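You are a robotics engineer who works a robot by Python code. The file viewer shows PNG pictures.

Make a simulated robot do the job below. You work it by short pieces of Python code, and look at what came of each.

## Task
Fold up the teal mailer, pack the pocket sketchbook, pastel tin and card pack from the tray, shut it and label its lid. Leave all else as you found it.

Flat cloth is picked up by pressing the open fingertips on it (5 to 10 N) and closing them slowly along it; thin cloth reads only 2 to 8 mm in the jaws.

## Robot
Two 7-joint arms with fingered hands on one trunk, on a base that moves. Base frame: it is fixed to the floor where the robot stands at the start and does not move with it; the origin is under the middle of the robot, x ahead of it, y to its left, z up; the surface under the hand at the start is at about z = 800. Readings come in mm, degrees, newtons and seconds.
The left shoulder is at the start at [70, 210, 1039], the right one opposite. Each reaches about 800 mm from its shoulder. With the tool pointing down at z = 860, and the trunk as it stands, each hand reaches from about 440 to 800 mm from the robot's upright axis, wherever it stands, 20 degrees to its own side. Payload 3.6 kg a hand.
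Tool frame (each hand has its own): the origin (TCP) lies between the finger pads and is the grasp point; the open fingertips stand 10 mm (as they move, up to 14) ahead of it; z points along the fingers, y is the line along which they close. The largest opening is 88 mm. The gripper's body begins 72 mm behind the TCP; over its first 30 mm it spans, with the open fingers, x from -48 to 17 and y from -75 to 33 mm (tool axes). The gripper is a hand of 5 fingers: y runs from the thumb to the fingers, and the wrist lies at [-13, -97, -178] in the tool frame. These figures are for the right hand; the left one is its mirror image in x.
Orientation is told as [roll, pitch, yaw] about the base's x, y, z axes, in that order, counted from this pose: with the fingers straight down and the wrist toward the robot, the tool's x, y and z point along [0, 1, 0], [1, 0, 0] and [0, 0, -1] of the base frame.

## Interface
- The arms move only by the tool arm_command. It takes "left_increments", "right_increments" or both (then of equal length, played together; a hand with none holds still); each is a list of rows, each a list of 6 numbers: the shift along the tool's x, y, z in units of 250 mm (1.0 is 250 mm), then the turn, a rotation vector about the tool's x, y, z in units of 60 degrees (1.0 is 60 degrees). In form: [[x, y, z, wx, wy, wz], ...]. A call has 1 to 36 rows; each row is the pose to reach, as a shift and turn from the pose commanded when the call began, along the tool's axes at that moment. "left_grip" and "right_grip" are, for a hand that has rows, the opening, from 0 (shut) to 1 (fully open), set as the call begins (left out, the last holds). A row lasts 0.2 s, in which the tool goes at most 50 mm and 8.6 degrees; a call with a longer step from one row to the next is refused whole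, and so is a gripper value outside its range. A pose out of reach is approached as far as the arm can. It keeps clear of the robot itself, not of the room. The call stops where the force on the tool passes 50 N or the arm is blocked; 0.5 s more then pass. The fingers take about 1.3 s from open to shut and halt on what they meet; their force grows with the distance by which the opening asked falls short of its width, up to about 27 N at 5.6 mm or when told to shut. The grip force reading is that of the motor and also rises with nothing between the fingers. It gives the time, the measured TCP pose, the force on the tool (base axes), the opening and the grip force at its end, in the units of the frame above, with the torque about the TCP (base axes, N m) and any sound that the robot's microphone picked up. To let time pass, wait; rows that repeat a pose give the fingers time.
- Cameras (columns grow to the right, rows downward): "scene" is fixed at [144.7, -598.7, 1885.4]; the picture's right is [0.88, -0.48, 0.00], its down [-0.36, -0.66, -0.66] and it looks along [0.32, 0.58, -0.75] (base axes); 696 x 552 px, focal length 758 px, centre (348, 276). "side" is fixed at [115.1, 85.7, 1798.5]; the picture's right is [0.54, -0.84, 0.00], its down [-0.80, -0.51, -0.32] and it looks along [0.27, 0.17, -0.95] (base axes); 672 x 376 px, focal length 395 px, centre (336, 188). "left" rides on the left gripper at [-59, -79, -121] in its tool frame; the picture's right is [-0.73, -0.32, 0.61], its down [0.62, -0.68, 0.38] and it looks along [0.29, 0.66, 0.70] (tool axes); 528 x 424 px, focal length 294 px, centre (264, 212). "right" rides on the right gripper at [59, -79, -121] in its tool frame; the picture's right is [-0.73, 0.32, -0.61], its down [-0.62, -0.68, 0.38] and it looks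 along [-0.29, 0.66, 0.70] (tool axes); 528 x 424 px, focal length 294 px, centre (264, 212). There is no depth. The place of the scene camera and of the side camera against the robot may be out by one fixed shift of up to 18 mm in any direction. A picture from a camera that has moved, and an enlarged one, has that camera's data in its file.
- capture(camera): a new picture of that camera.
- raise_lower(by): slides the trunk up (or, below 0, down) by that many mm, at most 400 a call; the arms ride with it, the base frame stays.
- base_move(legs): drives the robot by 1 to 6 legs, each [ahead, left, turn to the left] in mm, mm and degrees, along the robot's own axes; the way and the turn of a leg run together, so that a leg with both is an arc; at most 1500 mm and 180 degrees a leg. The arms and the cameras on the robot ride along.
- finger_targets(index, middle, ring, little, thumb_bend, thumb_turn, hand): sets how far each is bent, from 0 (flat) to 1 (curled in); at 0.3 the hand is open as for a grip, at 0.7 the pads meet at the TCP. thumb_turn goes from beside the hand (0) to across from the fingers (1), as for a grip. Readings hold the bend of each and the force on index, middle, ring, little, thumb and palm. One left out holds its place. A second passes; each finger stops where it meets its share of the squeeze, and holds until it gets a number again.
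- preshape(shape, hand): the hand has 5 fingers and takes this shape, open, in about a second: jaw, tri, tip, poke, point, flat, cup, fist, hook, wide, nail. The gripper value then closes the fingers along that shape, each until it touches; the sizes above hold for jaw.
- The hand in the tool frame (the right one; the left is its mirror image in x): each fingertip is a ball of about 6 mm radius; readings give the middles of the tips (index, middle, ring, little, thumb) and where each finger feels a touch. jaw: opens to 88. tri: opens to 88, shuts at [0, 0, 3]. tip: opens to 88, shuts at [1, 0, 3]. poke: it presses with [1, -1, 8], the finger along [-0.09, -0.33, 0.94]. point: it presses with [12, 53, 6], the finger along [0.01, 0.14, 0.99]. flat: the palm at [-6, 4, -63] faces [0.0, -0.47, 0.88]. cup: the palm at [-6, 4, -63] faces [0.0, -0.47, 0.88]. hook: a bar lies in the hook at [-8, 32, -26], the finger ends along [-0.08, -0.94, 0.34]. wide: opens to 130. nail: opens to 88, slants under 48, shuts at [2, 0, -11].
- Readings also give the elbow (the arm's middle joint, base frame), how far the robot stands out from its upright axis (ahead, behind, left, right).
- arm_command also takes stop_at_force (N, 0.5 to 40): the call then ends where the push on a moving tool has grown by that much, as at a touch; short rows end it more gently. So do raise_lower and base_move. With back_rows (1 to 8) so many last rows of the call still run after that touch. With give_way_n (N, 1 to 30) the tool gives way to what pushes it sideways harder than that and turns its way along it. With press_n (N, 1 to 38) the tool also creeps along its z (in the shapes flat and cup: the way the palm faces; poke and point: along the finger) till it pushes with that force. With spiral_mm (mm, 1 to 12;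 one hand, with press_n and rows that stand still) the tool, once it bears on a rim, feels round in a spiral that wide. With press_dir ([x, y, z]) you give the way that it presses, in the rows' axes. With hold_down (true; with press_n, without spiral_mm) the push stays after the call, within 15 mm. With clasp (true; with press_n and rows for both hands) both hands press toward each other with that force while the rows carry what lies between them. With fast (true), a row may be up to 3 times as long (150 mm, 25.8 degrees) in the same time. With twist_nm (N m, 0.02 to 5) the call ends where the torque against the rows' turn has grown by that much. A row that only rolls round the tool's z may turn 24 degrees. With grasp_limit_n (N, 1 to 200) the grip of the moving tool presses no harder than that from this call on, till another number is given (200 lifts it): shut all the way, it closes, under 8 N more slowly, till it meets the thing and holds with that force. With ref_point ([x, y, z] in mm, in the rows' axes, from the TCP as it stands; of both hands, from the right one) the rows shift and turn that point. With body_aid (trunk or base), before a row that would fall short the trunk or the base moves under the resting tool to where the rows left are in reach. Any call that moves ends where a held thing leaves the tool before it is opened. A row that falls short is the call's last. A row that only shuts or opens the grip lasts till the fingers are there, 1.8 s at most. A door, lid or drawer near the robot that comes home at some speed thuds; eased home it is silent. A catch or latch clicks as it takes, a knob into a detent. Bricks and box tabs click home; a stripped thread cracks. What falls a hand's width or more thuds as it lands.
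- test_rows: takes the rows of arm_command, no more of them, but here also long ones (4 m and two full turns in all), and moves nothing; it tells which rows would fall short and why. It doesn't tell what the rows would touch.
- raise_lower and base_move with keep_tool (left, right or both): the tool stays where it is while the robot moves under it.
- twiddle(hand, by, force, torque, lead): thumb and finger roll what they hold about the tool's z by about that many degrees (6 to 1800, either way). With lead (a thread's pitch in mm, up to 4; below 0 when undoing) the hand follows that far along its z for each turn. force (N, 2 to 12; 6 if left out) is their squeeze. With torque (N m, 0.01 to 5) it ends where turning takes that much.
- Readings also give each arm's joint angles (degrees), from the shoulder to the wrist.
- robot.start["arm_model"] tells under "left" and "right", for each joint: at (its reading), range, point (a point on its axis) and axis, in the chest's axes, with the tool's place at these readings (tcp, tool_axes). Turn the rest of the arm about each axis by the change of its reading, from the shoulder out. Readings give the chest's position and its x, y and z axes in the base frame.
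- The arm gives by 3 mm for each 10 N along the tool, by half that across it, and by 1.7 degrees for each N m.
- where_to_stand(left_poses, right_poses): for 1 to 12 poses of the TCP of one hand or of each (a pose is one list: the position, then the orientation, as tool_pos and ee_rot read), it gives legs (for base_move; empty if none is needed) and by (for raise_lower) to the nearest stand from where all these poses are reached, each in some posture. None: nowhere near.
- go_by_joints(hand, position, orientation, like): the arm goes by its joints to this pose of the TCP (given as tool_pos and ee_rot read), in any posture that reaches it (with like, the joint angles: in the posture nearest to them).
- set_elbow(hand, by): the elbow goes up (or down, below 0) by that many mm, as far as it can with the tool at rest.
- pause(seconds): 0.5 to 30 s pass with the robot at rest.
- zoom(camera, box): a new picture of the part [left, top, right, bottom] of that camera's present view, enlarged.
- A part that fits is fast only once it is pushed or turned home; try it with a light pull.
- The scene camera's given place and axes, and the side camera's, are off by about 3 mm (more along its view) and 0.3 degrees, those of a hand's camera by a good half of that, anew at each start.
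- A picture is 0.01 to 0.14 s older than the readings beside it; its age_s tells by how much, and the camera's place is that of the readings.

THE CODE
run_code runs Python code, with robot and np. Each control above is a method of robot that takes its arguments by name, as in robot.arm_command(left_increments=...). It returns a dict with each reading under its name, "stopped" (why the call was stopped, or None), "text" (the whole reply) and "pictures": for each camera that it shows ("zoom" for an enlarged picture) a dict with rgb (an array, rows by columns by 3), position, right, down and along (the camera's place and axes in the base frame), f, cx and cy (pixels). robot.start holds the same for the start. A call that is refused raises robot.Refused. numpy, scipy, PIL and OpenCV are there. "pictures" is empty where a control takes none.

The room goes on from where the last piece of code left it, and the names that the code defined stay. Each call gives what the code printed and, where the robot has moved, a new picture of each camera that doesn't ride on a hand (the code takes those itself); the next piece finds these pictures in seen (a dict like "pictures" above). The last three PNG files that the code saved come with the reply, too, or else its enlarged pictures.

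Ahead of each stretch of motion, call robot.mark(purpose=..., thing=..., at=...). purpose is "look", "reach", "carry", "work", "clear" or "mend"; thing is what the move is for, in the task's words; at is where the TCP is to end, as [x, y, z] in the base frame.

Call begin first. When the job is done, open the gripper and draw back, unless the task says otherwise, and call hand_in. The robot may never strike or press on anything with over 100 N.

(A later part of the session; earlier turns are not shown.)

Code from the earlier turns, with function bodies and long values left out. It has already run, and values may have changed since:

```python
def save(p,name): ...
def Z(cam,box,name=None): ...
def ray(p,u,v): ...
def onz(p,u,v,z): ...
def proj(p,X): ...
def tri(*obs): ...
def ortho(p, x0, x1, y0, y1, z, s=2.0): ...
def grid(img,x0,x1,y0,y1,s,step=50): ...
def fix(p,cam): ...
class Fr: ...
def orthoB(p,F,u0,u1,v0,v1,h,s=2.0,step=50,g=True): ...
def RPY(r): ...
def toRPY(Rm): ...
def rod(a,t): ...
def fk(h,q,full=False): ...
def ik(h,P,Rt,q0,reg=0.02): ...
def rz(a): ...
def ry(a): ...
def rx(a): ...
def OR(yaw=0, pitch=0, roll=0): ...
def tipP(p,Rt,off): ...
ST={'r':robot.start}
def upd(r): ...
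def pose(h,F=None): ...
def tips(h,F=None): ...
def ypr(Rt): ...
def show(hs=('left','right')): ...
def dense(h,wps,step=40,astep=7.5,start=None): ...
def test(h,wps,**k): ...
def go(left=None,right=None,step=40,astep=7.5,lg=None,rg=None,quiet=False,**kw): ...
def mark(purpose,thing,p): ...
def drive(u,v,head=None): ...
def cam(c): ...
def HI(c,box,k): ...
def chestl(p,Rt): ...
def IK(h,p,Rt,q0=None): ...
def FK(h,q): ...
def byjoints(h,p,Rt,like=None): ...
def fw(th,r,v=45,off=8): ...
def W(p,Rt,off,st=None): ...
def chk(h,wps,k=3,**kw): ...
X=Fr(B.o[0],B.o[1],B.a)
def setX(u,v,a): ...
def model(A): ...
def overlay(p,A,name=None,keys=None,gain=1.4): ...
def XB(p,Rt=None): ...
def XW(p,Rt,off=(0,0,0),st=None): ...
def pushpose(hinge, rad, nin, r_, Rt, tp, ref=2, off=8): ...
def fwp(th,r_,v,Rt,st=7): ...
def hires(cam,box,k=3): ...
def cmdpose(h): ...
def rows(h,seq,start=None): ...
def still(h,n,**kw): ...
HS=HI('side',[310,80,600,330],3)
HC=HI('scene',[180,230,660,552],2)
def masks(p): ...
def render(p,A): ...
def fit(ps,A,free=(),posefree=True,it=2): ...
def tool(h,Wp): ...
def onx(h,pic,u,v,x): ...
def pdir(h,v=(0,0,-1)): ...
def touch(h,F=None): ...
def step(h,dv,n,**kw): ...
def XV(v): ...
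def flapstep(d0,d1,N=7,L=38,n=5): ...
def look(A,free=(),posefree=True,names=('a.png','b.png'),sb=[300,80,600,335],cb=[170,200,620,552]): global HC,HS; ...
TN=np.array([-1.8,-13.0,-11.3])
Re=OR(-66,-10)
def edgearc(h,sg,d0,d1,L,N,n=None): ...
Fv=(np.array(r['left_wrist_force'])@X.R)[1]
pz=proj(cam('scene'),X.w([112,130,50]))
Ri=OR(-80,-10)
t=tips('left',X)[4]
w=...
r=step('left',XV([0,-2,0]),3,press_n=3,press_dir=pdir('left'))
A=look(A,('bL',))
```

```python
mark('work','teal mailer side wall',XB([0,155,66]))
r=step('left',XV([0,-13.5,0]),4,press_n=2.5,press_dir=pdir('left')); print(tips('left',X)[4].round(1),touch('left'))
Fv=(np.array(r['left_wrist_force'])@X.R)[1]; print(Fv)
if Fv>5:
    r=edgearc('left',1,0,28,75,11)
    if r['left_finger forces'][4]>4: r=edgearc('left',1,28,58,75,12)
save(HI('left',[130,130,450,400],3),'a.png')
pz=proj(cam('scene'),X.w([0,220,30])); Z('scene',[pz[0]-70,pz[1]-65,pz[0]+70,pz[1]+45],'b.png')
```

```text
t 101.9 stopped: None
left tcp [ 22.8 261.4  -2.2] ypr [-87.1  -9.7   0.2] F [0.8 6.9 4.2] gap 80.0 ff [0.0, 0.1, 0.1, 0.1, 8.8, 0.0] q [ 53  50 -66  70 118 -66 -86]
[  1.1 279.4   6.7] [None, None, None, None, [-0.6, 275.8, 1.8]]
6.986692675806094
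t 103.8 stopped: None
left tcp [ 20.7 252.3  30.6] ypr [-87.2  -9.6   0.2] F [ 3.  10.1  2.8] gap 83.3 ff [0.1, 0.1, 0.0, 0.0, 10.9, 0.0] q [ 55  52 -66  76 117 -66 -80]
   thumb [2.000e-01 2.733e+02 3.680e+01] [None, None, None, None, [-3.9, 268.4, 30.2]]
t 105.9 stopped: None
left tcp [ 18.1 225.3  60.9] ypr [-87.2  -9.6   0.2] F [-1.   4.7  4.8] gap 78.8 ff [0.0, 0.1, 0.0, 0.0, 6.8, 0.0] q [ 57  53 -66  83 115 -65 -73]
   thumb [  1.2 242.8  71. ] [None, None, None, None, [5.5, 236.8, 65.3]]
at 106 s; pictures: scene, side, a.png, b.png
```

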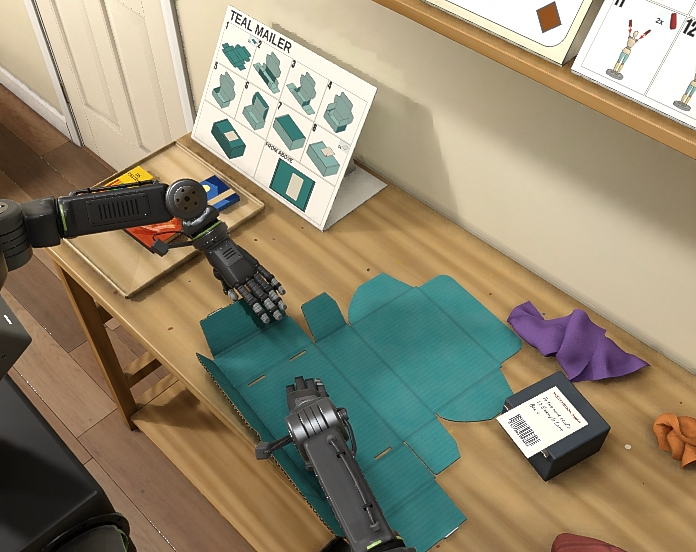

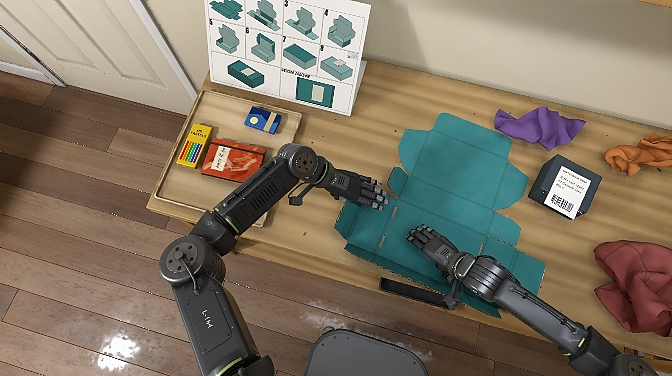

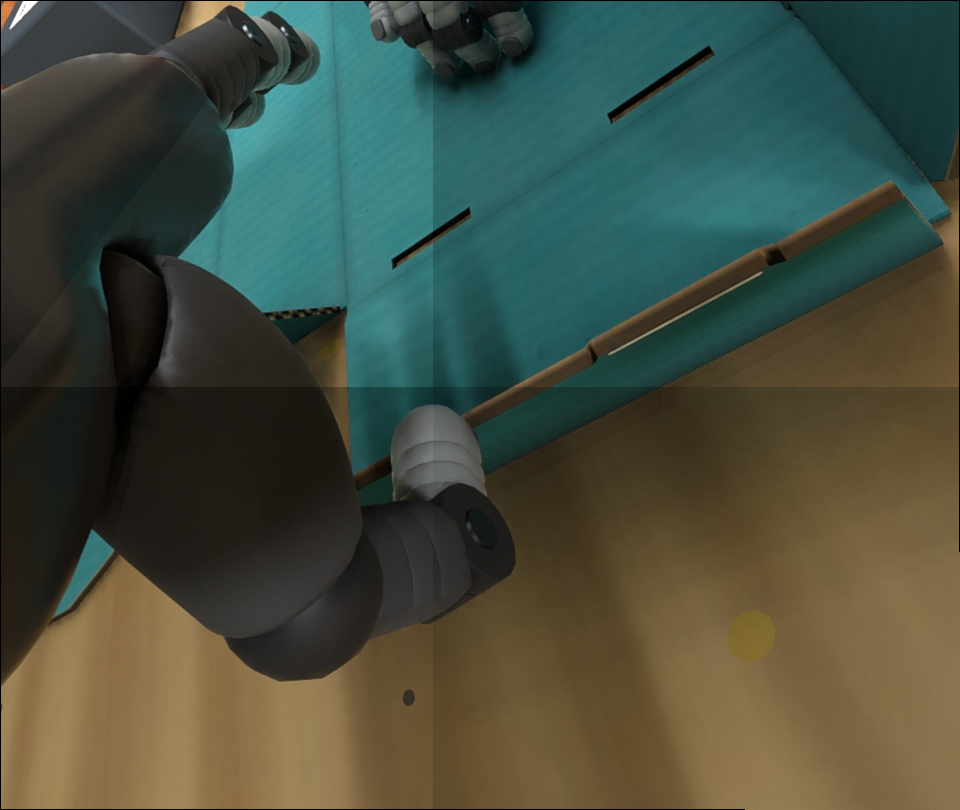

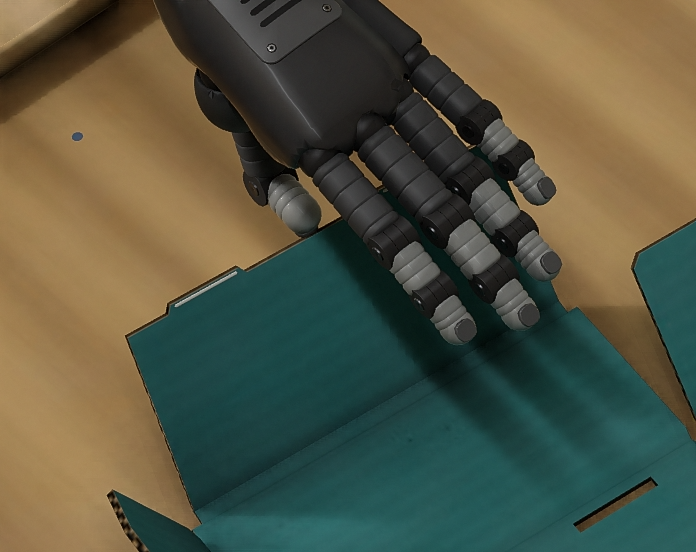

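```python
r=edgearc('left',1,58,85,75,11)
if r['left_finger forces'][4]>2: r=edgearc('left',1,85,112,75,10)
if r['left_finger forces'][4]>1.5: r=edgearc('left',1,112,138,75,7)
save(HI('left',[130,130,450,400],3),'a.png')
pz=proj(cam('scene'),X.w([0,170,30])); Z('scene',[pz[0]-70,pz[1]-65,pz[0]+70,pz[1]+45],'b.png')
```

```text
t 107.9 stopped: None
left tcp [ 12.6 189.   69.2] ypr [-87.2  -9.7   0.1] F [-0.5  1.4  3.5] gap 78.2 ff [0.0, 0.0, 0.1, 0.0, 4.2, 0.0] q [ 58  51 -66  87 112 -63 -66]
   thumb [ -1.2 204.6  80.6] [None, None, None, None, [3.3, 200.7, 74.6]]
t 109.9 stopped: None
left tcp [  9.3 155.7  54.9] ypr [-87.2  -9.7   0.1] F [-0.5  1.3  1.3] gap 79.3 ff [0.0, 0.0, 0.0, 0.0, 1.2, 0.0] q [ 57  48 -67  89 109 -59 -62]
   thumb [  0.6 171.3  63.9] [None, None, None, None, [-2.0, 167.8, 58.7]]
at 110 s; pictures: scene, side, a.png, b.png
```

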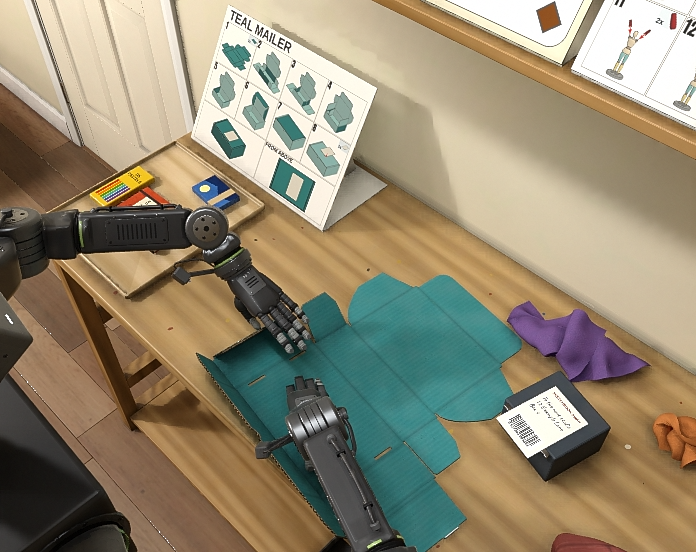

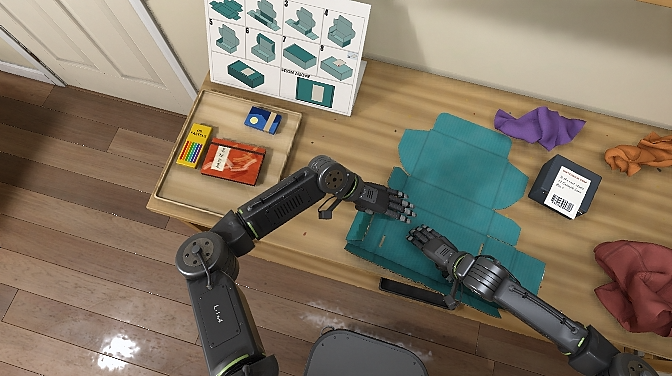

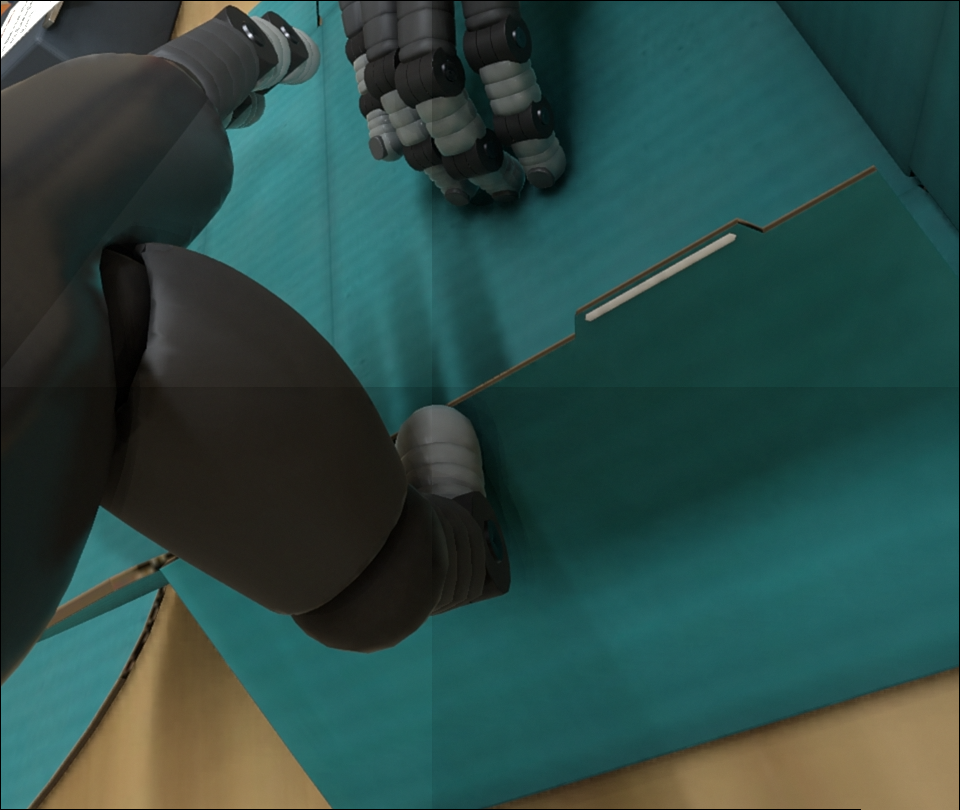

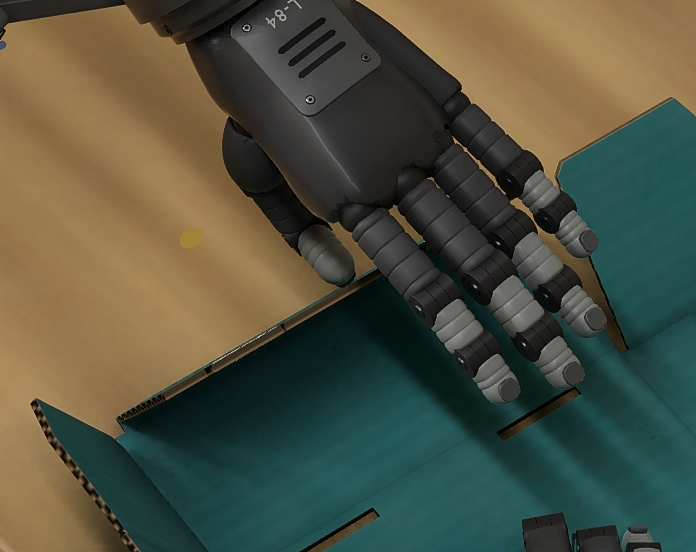

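```python
def rimp(dl,r_,sg=1,u=0,off=9):
    a=np.radians(dl); return np.array([u,sg*(201.5+r_*np.cos(a)+off*np.sin(a)),3+r_*np.sin(a)-off*np.cos(a)])
def earp(wall,sg,phi,al,a,s,off=0):
    # wall -1 front, +1 back ; returns point offset to the outer side, and the outer normal
    f,l=np.radians([phi,al]); ra=np.array([wall*np.cos(f),0,np.sin(f)]); ni=np.array([-wall*np.sin(f),0,np.cos(f)]); ev=np.array([0,sg,0.])
    es=ev*np.cos(l)+ni*np.sin(l); no=ev*np.sin(l)-ni*np.cos(l)
    return np.array([wall*79.5,sg*121,2.5])+a*ra+s*es+off*no
mark('work','teal mailer side wall',XB(rimp(150,62)))
go(left=[XW(rimp(d_,62),Ri,TN,7) for d_ in (130,140,151)])
Rf2=OR(-47,-10)
w=[XW(rimp(125,66),Ri,TN,16),XW(rimp(100,84),Ri,TN,18),XW([-30,215,108],OR(-72,-10),TN,30),XW([-125,212,90],OR(-52,-10),TN,35),XW([-135,190,45],Rf2,TN,25),XW(earp(-1,1,60,-5,42,55,10),Rf2,TN,14)]
test('left',w)
mark('reach','teal mailer front ear',w[-1][0])
go(left=w)
A['iL']=75
A=look(A,('iL','sL'),posefree=False)
print(ST['r']['left_fingertips'])
```

```text
t 111.6 stopped: None
left tcp [  6.2 135.6  31.3] ypr [-87.2  -9.7   0.2] F [-0.2  1.   0.2] gap 79.3 ff [0.1, 0.0, 0.0, 0.1, 1.4, 0.0] q [ 55  45 -68  88 106 -56 -62]
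left 15 every row is in reach
left fingertips at the last pose, as now bent (base frame): [[336.0, 80.0, 858.0], [355.0, 88.0, 856.0], [361.0, 107.0, 858.0], [356.0, 134.0, 865.0], [270.0, 142.0, 833.0]]
t 115.2 stopped: None
left tcp [-95.3 176.8  22.4] ypr [-54.6 -10.3  -0.5] F [ 0.6 -0.5 -0.6] gap 79.3 ff [0.0, 0.1, 0.0, 0.0, 0.2, 0.1] q [ 40  70 -71 125  59 -29   2]
uva [-15.5  -0.1  -7.3] {'f': 61.0, 'lL': 1.9, 'bL': 57.1, 'iL': 77.2, 'sL': -5.5} 10316
[[-10.0, 80.0, -20.9], [9.2, 89.2, -17.5], [27.1, 82.2, -20.6], [45.5, 63.7, -31.0], [-1.8, -12.4, -11.3]]
at 115 s; pictures: scene, side, a.png, b.png
```

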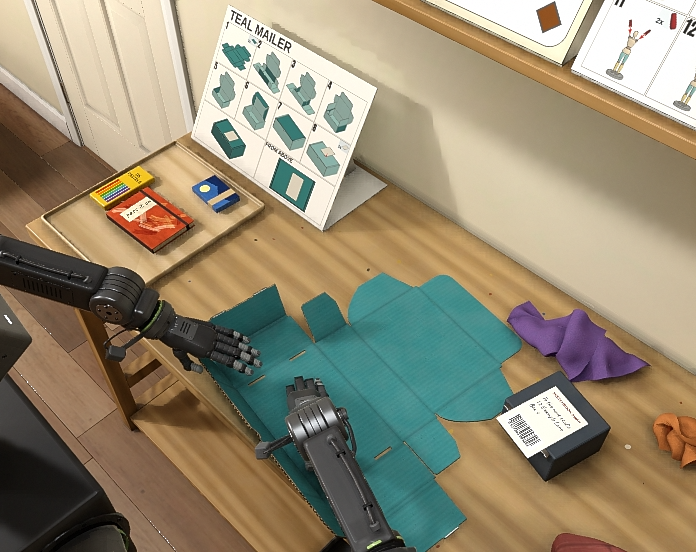

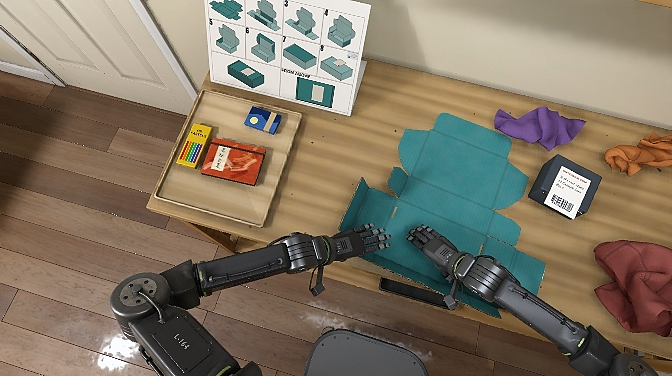

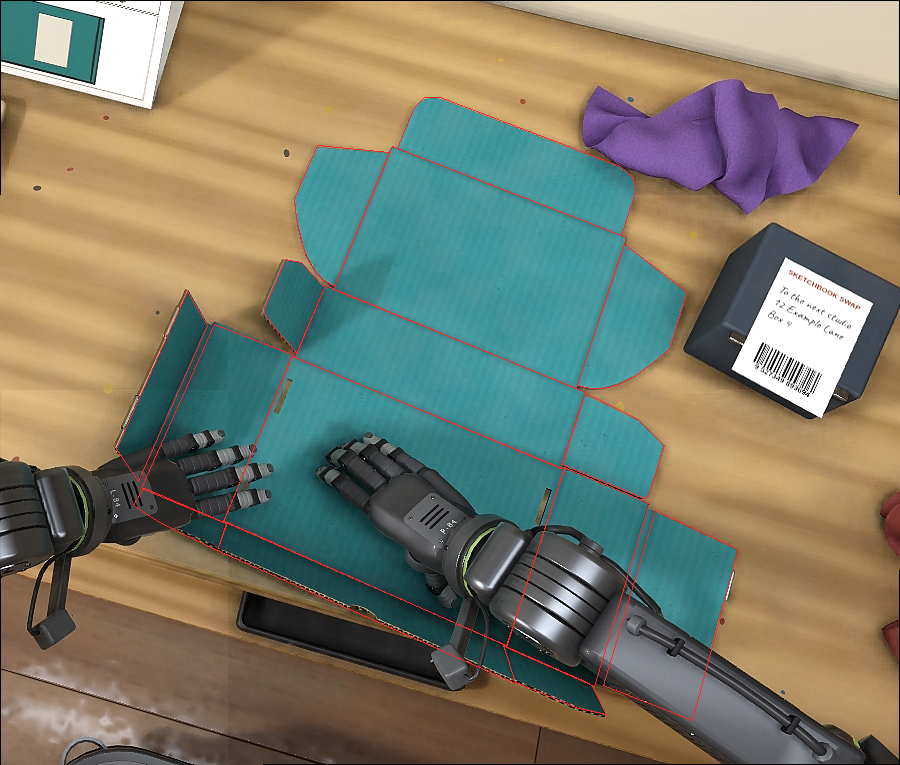

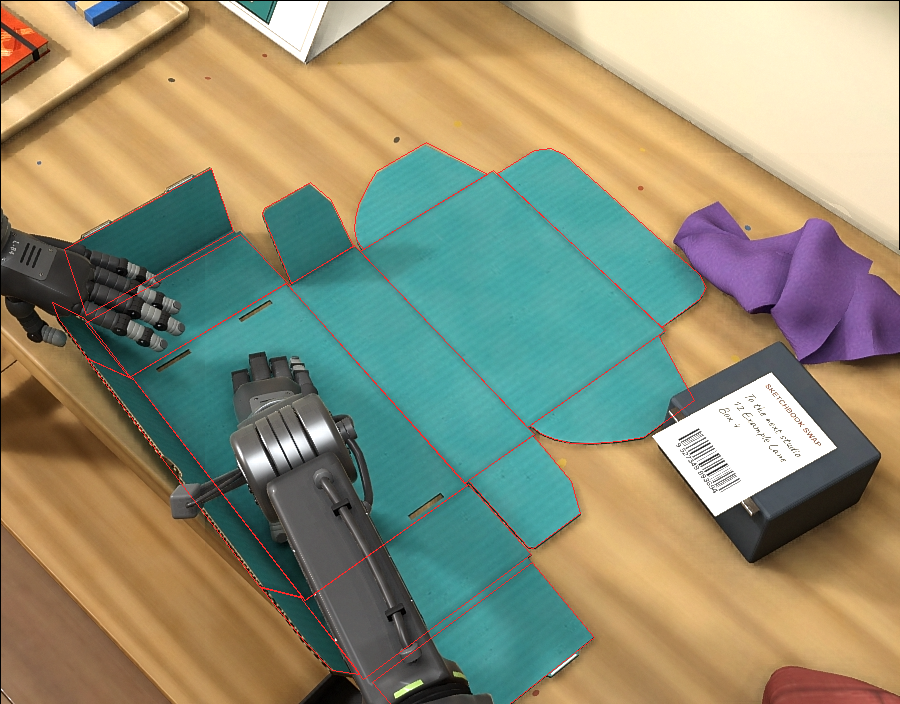

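```python
A['sL']=0; A['iL']=72
w=[XW(earp(-1,1,61,al,40,55,8),OR(-47-al*0.05,-10),TN,11) for al in (10,25,40,55,70,85,100,111,121)]
mark('work','teal mailer front ear',w[-1][0])
test('left',w)
go(left=w); print(touch('left'))
w=[XW(earp(-1,1,61,al,42,57,8),OR(-52,-10),TN,16) for al in (95,70,52)]+[XW([-72,175,108],OR(-60,-8),TN,22),XW([100,150,128],OR(-80,-2),TN,45)]
mark('reach','teal mailer back ear',XB([114,130,60]))
go(left=w)
A['fL']=60
A=look(A,('fL',),posefree=True)
```

```text
left 16 every row is in reach
left fingertips at the last pose, as now bent (base frame): [[399.0, 7.0, 889.0], [419.0, 14.0, 886.0], [427.0, 32.0, 889.0], [425.0, 59.0, 896.0], [340.0, 76.0, 864.0]]
t 119.0 stopped: None
left tcp [-47.4  93.4  53.9] ypr [-59.9 -10.    0.2] F [0.4 1.3 0.2] gap 79.5 ff [0.1, 0.0, 0.0, 0.0, 0.9, 0.1] q [ 51  53 -72 118  61 -42   3]
[None, None, None, None, [-54.8, 93.3, 57.6]]
t 122.2 stopped: None
left tcp [104.2 121.3 118.6] ypr [-87.5  -2.2  -0.1] F [ 0.2  0.4 -0.3] gap 79.3 ff [0.0, 0.0, 0.0, 0.0, 0.1, 0.0] q [ 73  29 -70  62 106 -72 -62]
uva [-15.5  -0.1  -7.3] {'f': 61.0, 'lL': 1.9, 'bL': 57.1, 'iL': 72.0, 'sL': 0.0, 'fL': 62.4} 24362
at 122 s; pictures: scene, side, a.png, b.png
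```

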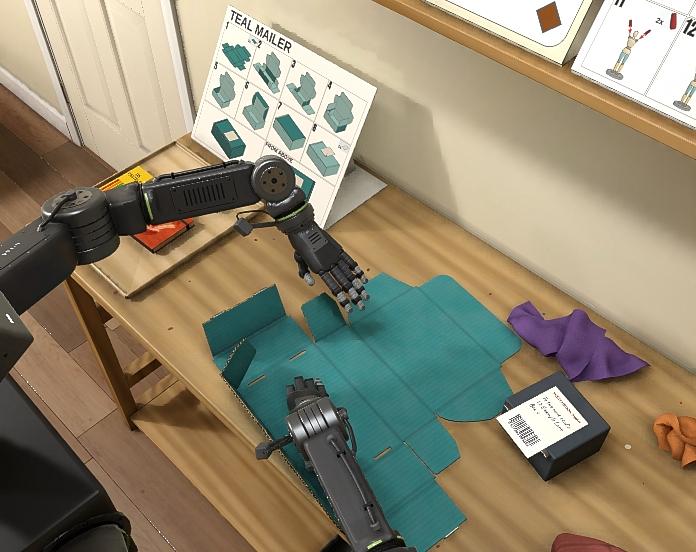

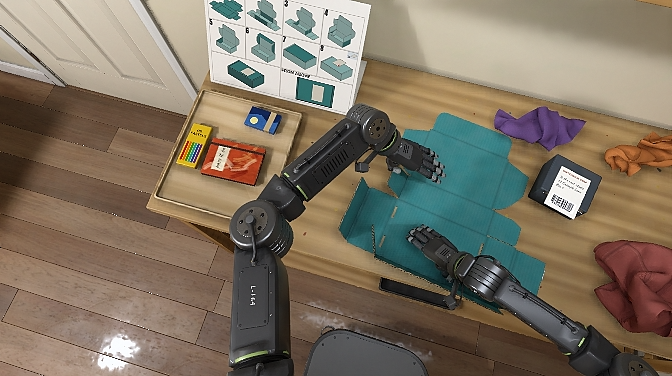

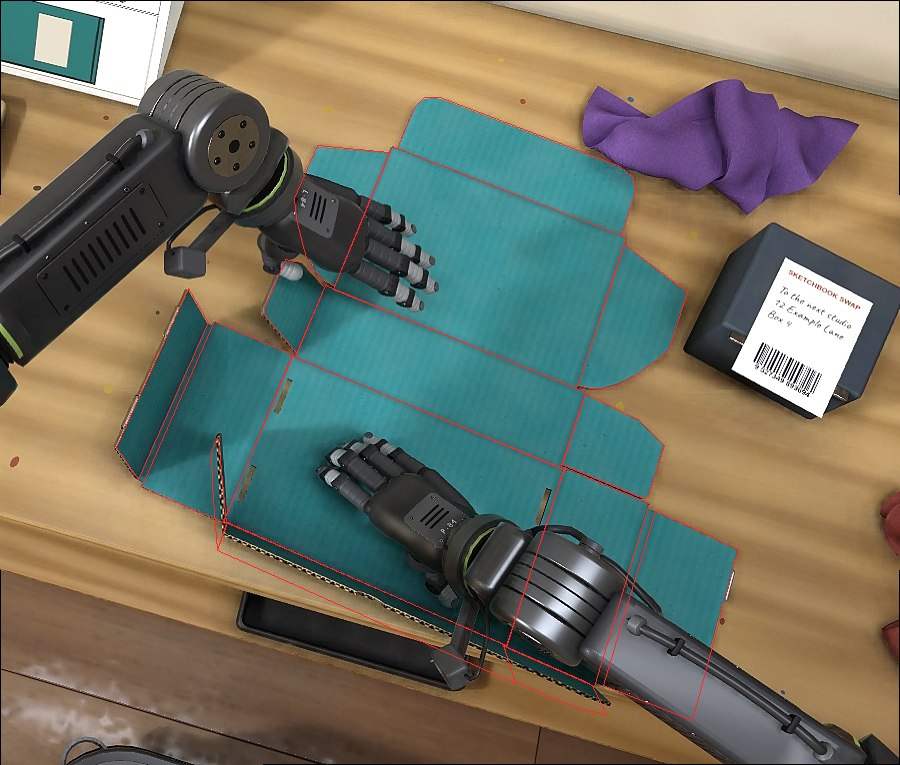

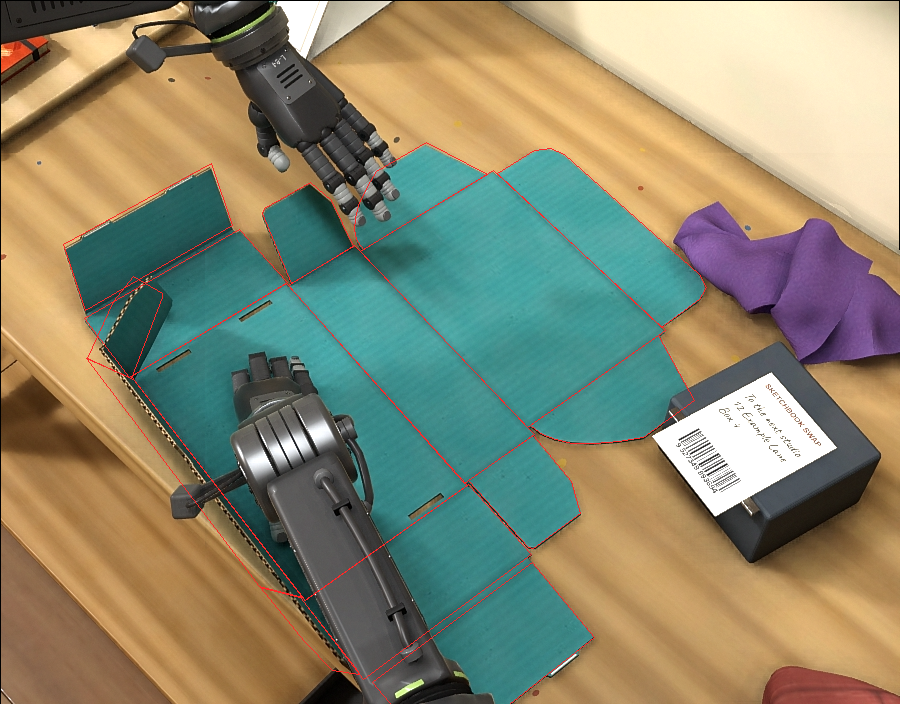

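```python
A['f']=73
A=fit([HS,HC],A,('f','fL'),False)
overlay(HS,A,'a.png',keys=['f','fL','fR']); overlay(HC,A,'b.png',keys=['f','fL','fR'])
```

```text
uva [-15.5  -0.1  -7.3] {'f': 73.2, 'lL': 1.9, 'bL': 57.1, 'iL': 72.0, 'sL': 0.0, 'fL': 43.5} 10290
at 122 s; pictures: a.png, b.png
```

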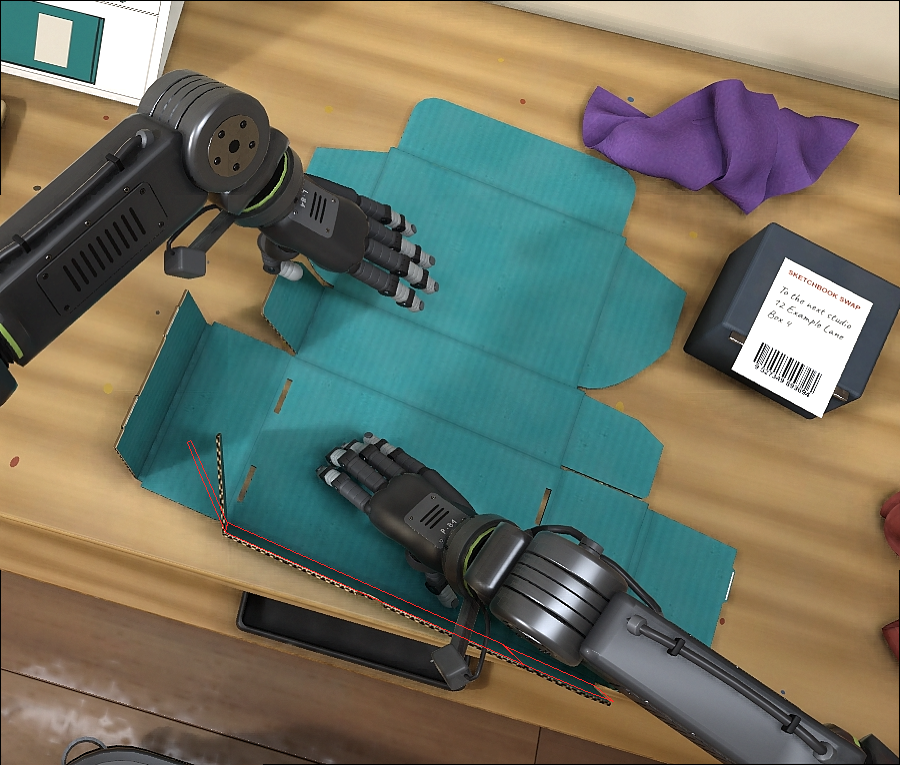

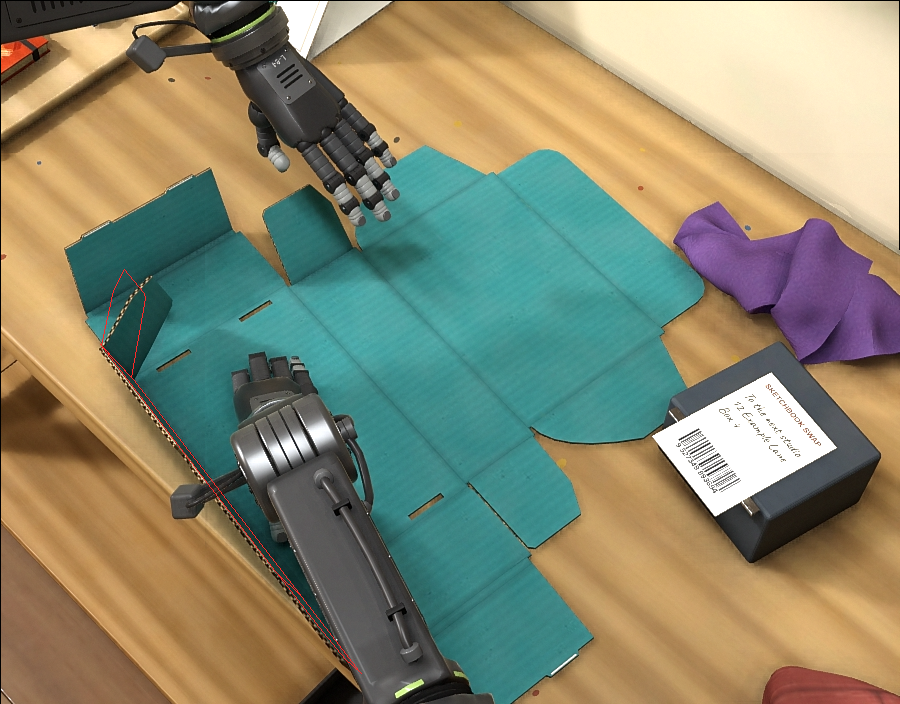

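```python
A['fL']=62; A['f']=72.5
Rp=OR(-90)
def bear(phi,a=36,s=55,sg=1,al=90): return earp(1,sg,phi,al,a,s)
w=[XW([113,135,100],Rp,st=20),XW(bear(0)+[0,12,2],Rp,st=18)]
arcb=[XW(bear(f),Rp,st=7) for f in range(10,91,10)]
test('left',w+arcb)
r=upd(robot.preshape(hand='left',shape='jaw'))
go(left=w)
save(cam('left'),'a.png')
```

```text
left 24 every row is in reach
left fingertips at the last pose, as now bent (base frame): [[417.0, 30.0, 858.0], [437.0, 24.0, 854.0], [454.0, 32.0, 858.0], [469.0, 54.0, 868.0], [411.0, 123.0, 849.0]]
t 125.2 stopped: None
left tcp [115.6 118.5  57.5] ypr [-97.4  -0.1  -0.2] F [-0.4 -1.3  0.4] gap 79.7 ff [0.0, 0.0, 0.1, 0.0, 0.1, 0.0] q [ 75  18 -82  41 116 -74 -83]
at 126 s; pictures: scene, side, a.png
```

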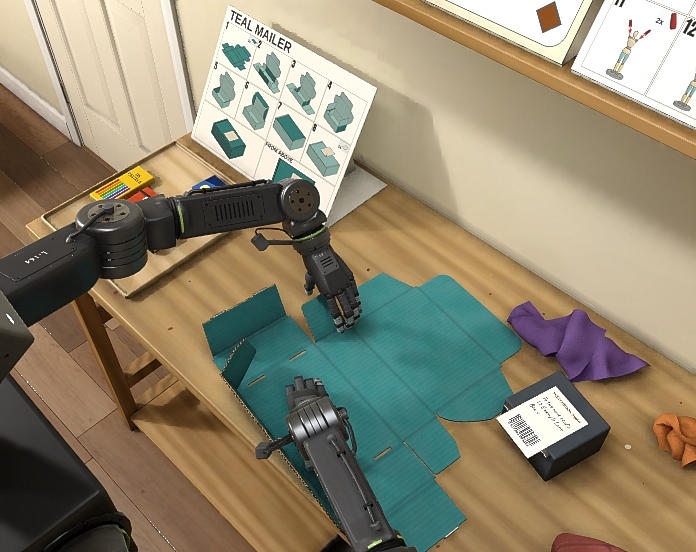

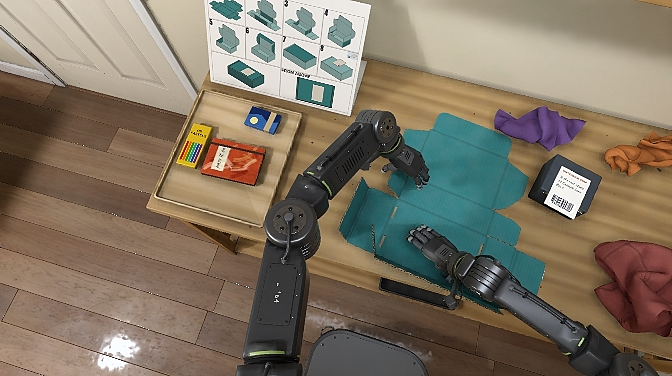

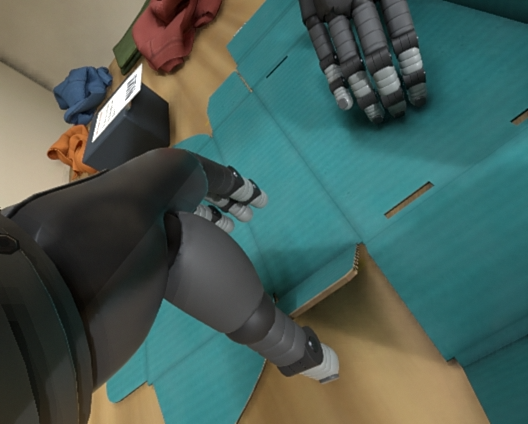

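```python
mark('work','teal mailer back wall',arcb[-1][0])
pw=XW(bear(0),Rp,st=4)
r=go(left=[pw]+[pw]*4,lg=0,grasp_limit_n=14); print(touch('left'),r['left_finger_force'],r.get('right_still pressing with'))
if r['left_finger forces'][4]>4 and r['left_finger_gap']<8:
    r=go(left=arcb[:5]); show(('right',)); print(touch('left'))
A['bL']=90; A['b']=50
A=look(A,('b','lid'),sb=[300,60,600,335],cb=[170,130,620,552])
```

```text
t 129.2 stopped: None
left tcp [114.7 106.1  59.9] ypr [-97.4   0.5   0.2] F [ 0.5  0.2 -0.1] gap 25.8 ff [0.0, 0.1, 0.1, 0.0, 0.3, 0.0] q [ 76  18 -82  42 115 -73 -81]
[None, None, None, None, [115.5, 136.7, 58.9]] 0.1 28
uva [-15.2   0.5  -7.3] {'f': 72.5, 'lL': 1.9, 'bL': 90.0, 'iL': 72.0, 'sL': 0.0, 'fL': 62.0, 'b': -1.3, 'lid': 1.0} 14724
at 131 s; pictures: scene, side, a.png, b.png
```

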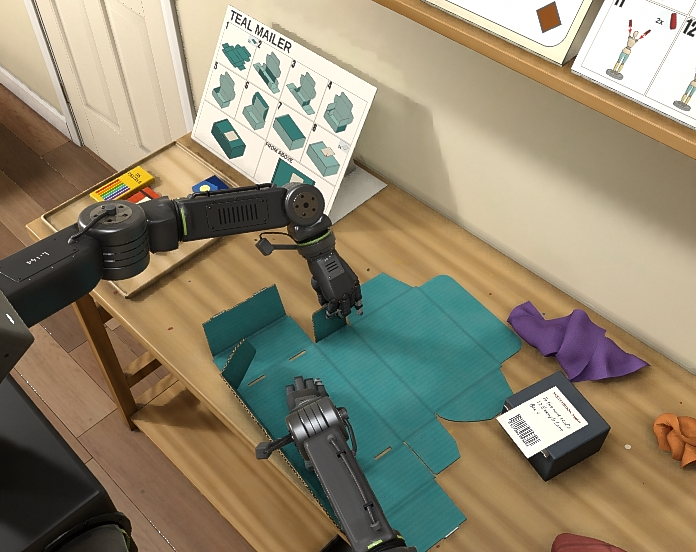

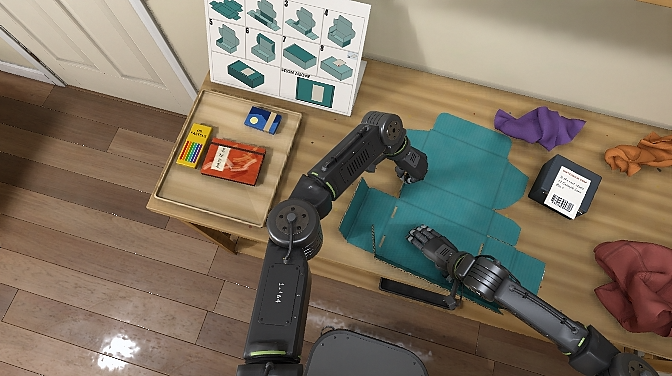

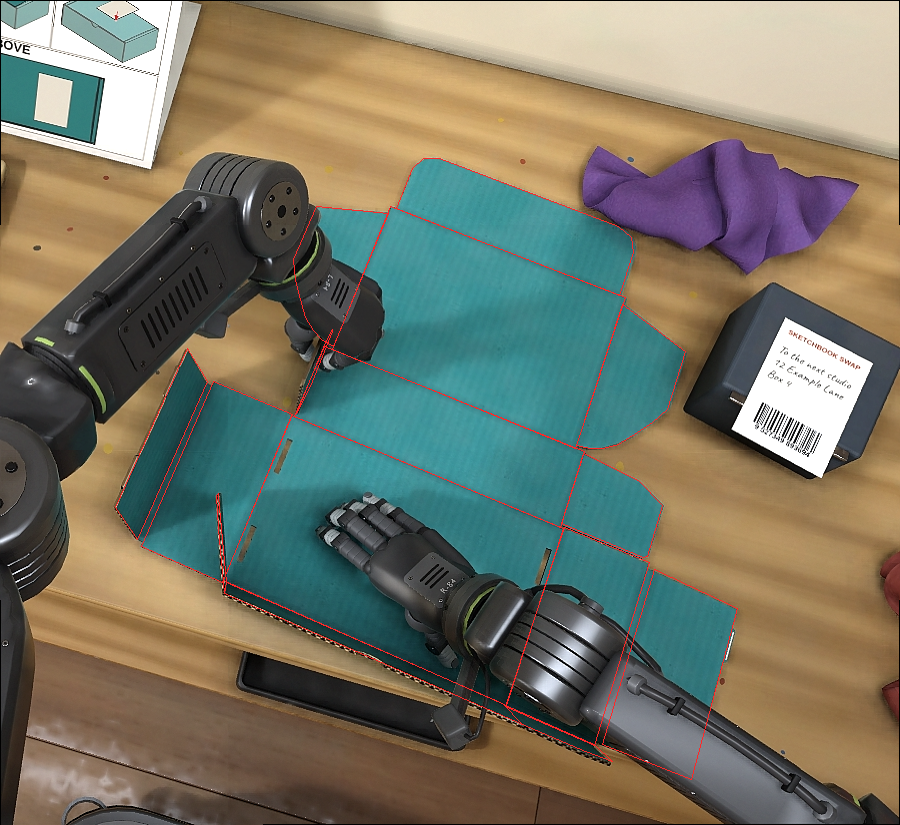

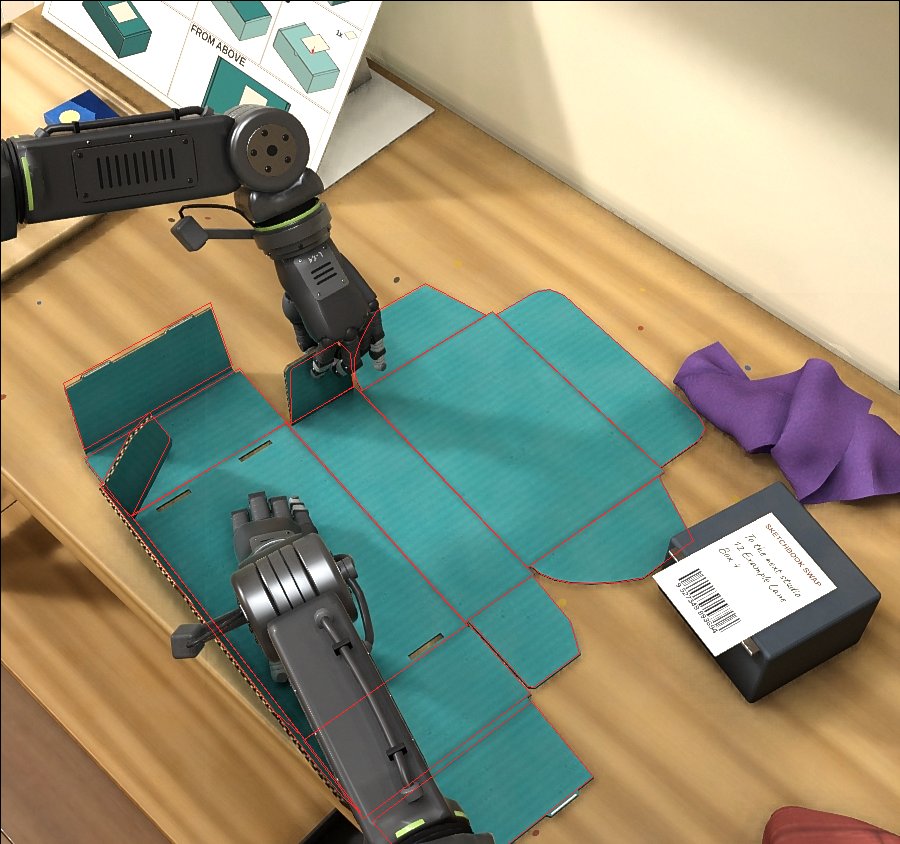

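```python
setX(-15.5,-0.1,-7.3)
r=still('left',1,left_grip=0); print(touch('left'),r['left_finger_force'],r['left_fingertips'])
if r['left_finger forces'][4]>4 and r['left_finger_gap']<8:
    r=go(left=arcb[:5]); show(('right',)); print(touch('left'))
    A['bL']=90; A['b']=50
    A=look(A,('b','lid'),sb=[300,60,600,335],cb=[170,130,620,552])
```

```text
t 131.1 stopped: None
left tcp [114.5 106.   59.8] ypr [-97.5   0.5   0.2] F [-0.2  0.4 -0.6] gap 3.8 ff [6.8, 0.9, 2.8, 0.0, 10.6, 0.1] q [ 75  18 -82  42 115 -73 -81]
[[112.9, 125.3, 57.3], [123.9, 124.8, 57.3], [138.4, 126.1, 58.6], None, [115.1, 128.7, 58.8]] 14.1 [[-2.6, 0.2, 2.3], [8.1, 1.1, 0.9], [22.6, 0.3, 0.9], [36.2, 35.4, -9.5], [0.4, -11.0, 0.8]]
t 133.7 stopped: None
left tcp [ 61.2 111.2  67.3] ypr [-97.3  -0.3   0.3] F [ 5.9 -0.8  5.8] gap 2.0 ff [7.7, 1.2, 2.8, 0.0, 11.7, 0.1] q [ 75  31 -85  70 114 -66 -69]
t 133.7 stopped: None
right tcp [-50.8   1.2  -4.4] ypr [58.5 -1.5 -0.6] F [-2.3 -0.1 28. ] gap 129.9 ff [0.0, 16.6, 0.1, 0.0, 11.2, 0.1] q [ 52  37 -79 109  47 -50  15]
[[58.4, 123.8, 64.5], [70.0, 123.8, 66.1], [85.6, 123.7, 67.2], None, [62.7, 127.0, 66.6]]
uva [-17.8   1.4  -6.5] {'f': 72.5, 'lL': 1.9, 'bL': 90.0, 'iL': 72.0, 'sL': 0.0, 'fL': 62.0, 'b': 40.7, 'lid': 1.7} 17322
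at 134 s; pictures: scene, side, a.png, b.png
```

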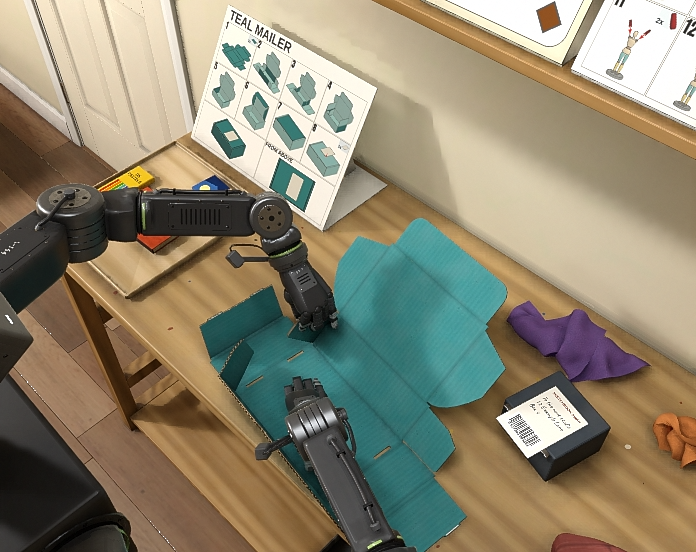

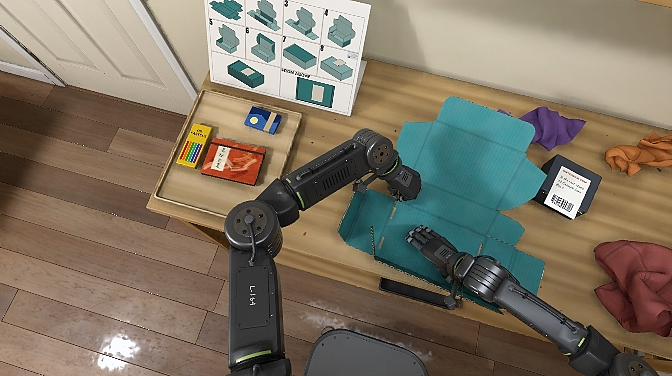

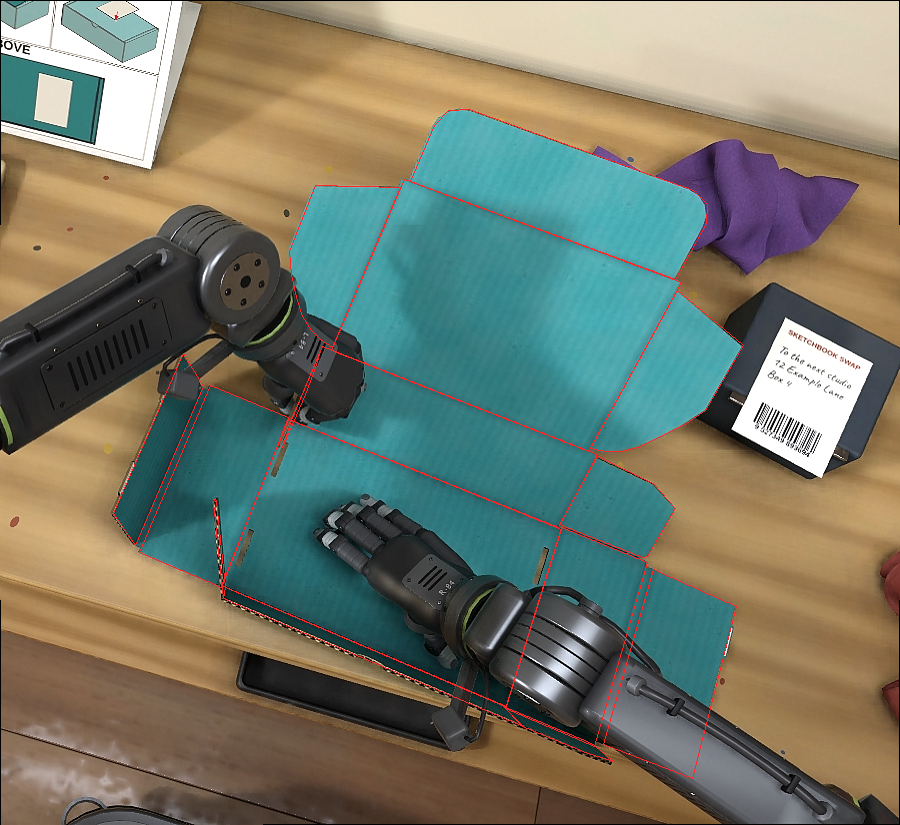

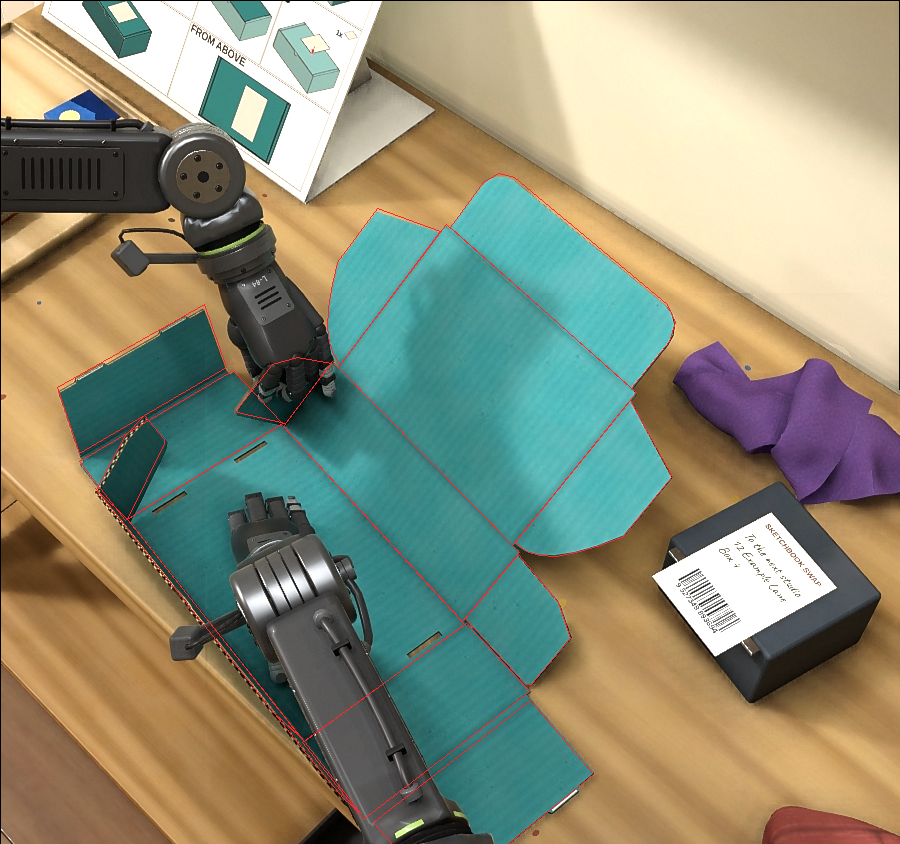

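```python
p,Rt=pose('left',X); c=np.array([79.5,p[1],2.5]); print(p,np.linalg.norm(p-c))
w=[XW(c+ry(-d_)@(p-c),ry(-d_*0.7)@Rt,st=6) for d_ in (10,20,30,40,50)]
test('left',w)
r=go(left=w); show(('right',)); print(touch('left'))
A['b']=88
A=look(A,('b','lid'),sb=[300,60,600,335],cb=[170,130,620,552])
```

```text
[ 65.99313463 118.11534218  67.3       ] 66.19271419290071
left 10 every row is in reach
left fingertips at the last pose, as now bent (base frame): [[404.0, 107.0, 828.0], [415.0, 106.0, 837.0], [426.0, 109.0, 846.0], [436.0, 75.0, 862.0], [408.0, 117.0, 832.0]]
t 136.5 stopped: None
left tcp [ 16.2 116.4  35. ] ypr [-97.1   0.2  35.3] F [ 2.6 -0.3  3.9] gap 0.0 ff [6.9, 1.1, 3.0, 0.1, 10.8, 0.0] q [ 66  51 -91 108  70 -27 -51]
t 136.5 stopped: None
right tcp [-51.2   1.   -4.1] ypr [58.8 -1.2 -0.7] F [-4.2 -1.6 29.8] gap 129.8 ff [0.0, 16.2, 0.1, 0.1, 12.6, 0.0] q [ 52  37 -79 109  48 -51  15]
[[16.2, 121.9, 28.7], [28.5, 122.0, 38.3], [41.3, 122.0, 48.6], None, [21.4, 124.9, 32.5]]
uva [-17.6   1.1  -6.5] {'f': 72.5, 'lL': 1.9, 'bL': 90.0, 'iL': 72.0, 'sL': 0.0, 'fL': 62.0, 'b': 91.9, 'lid': -0.1} 15117
at 136 s; pictures: scene, side, a.png, b.png
```

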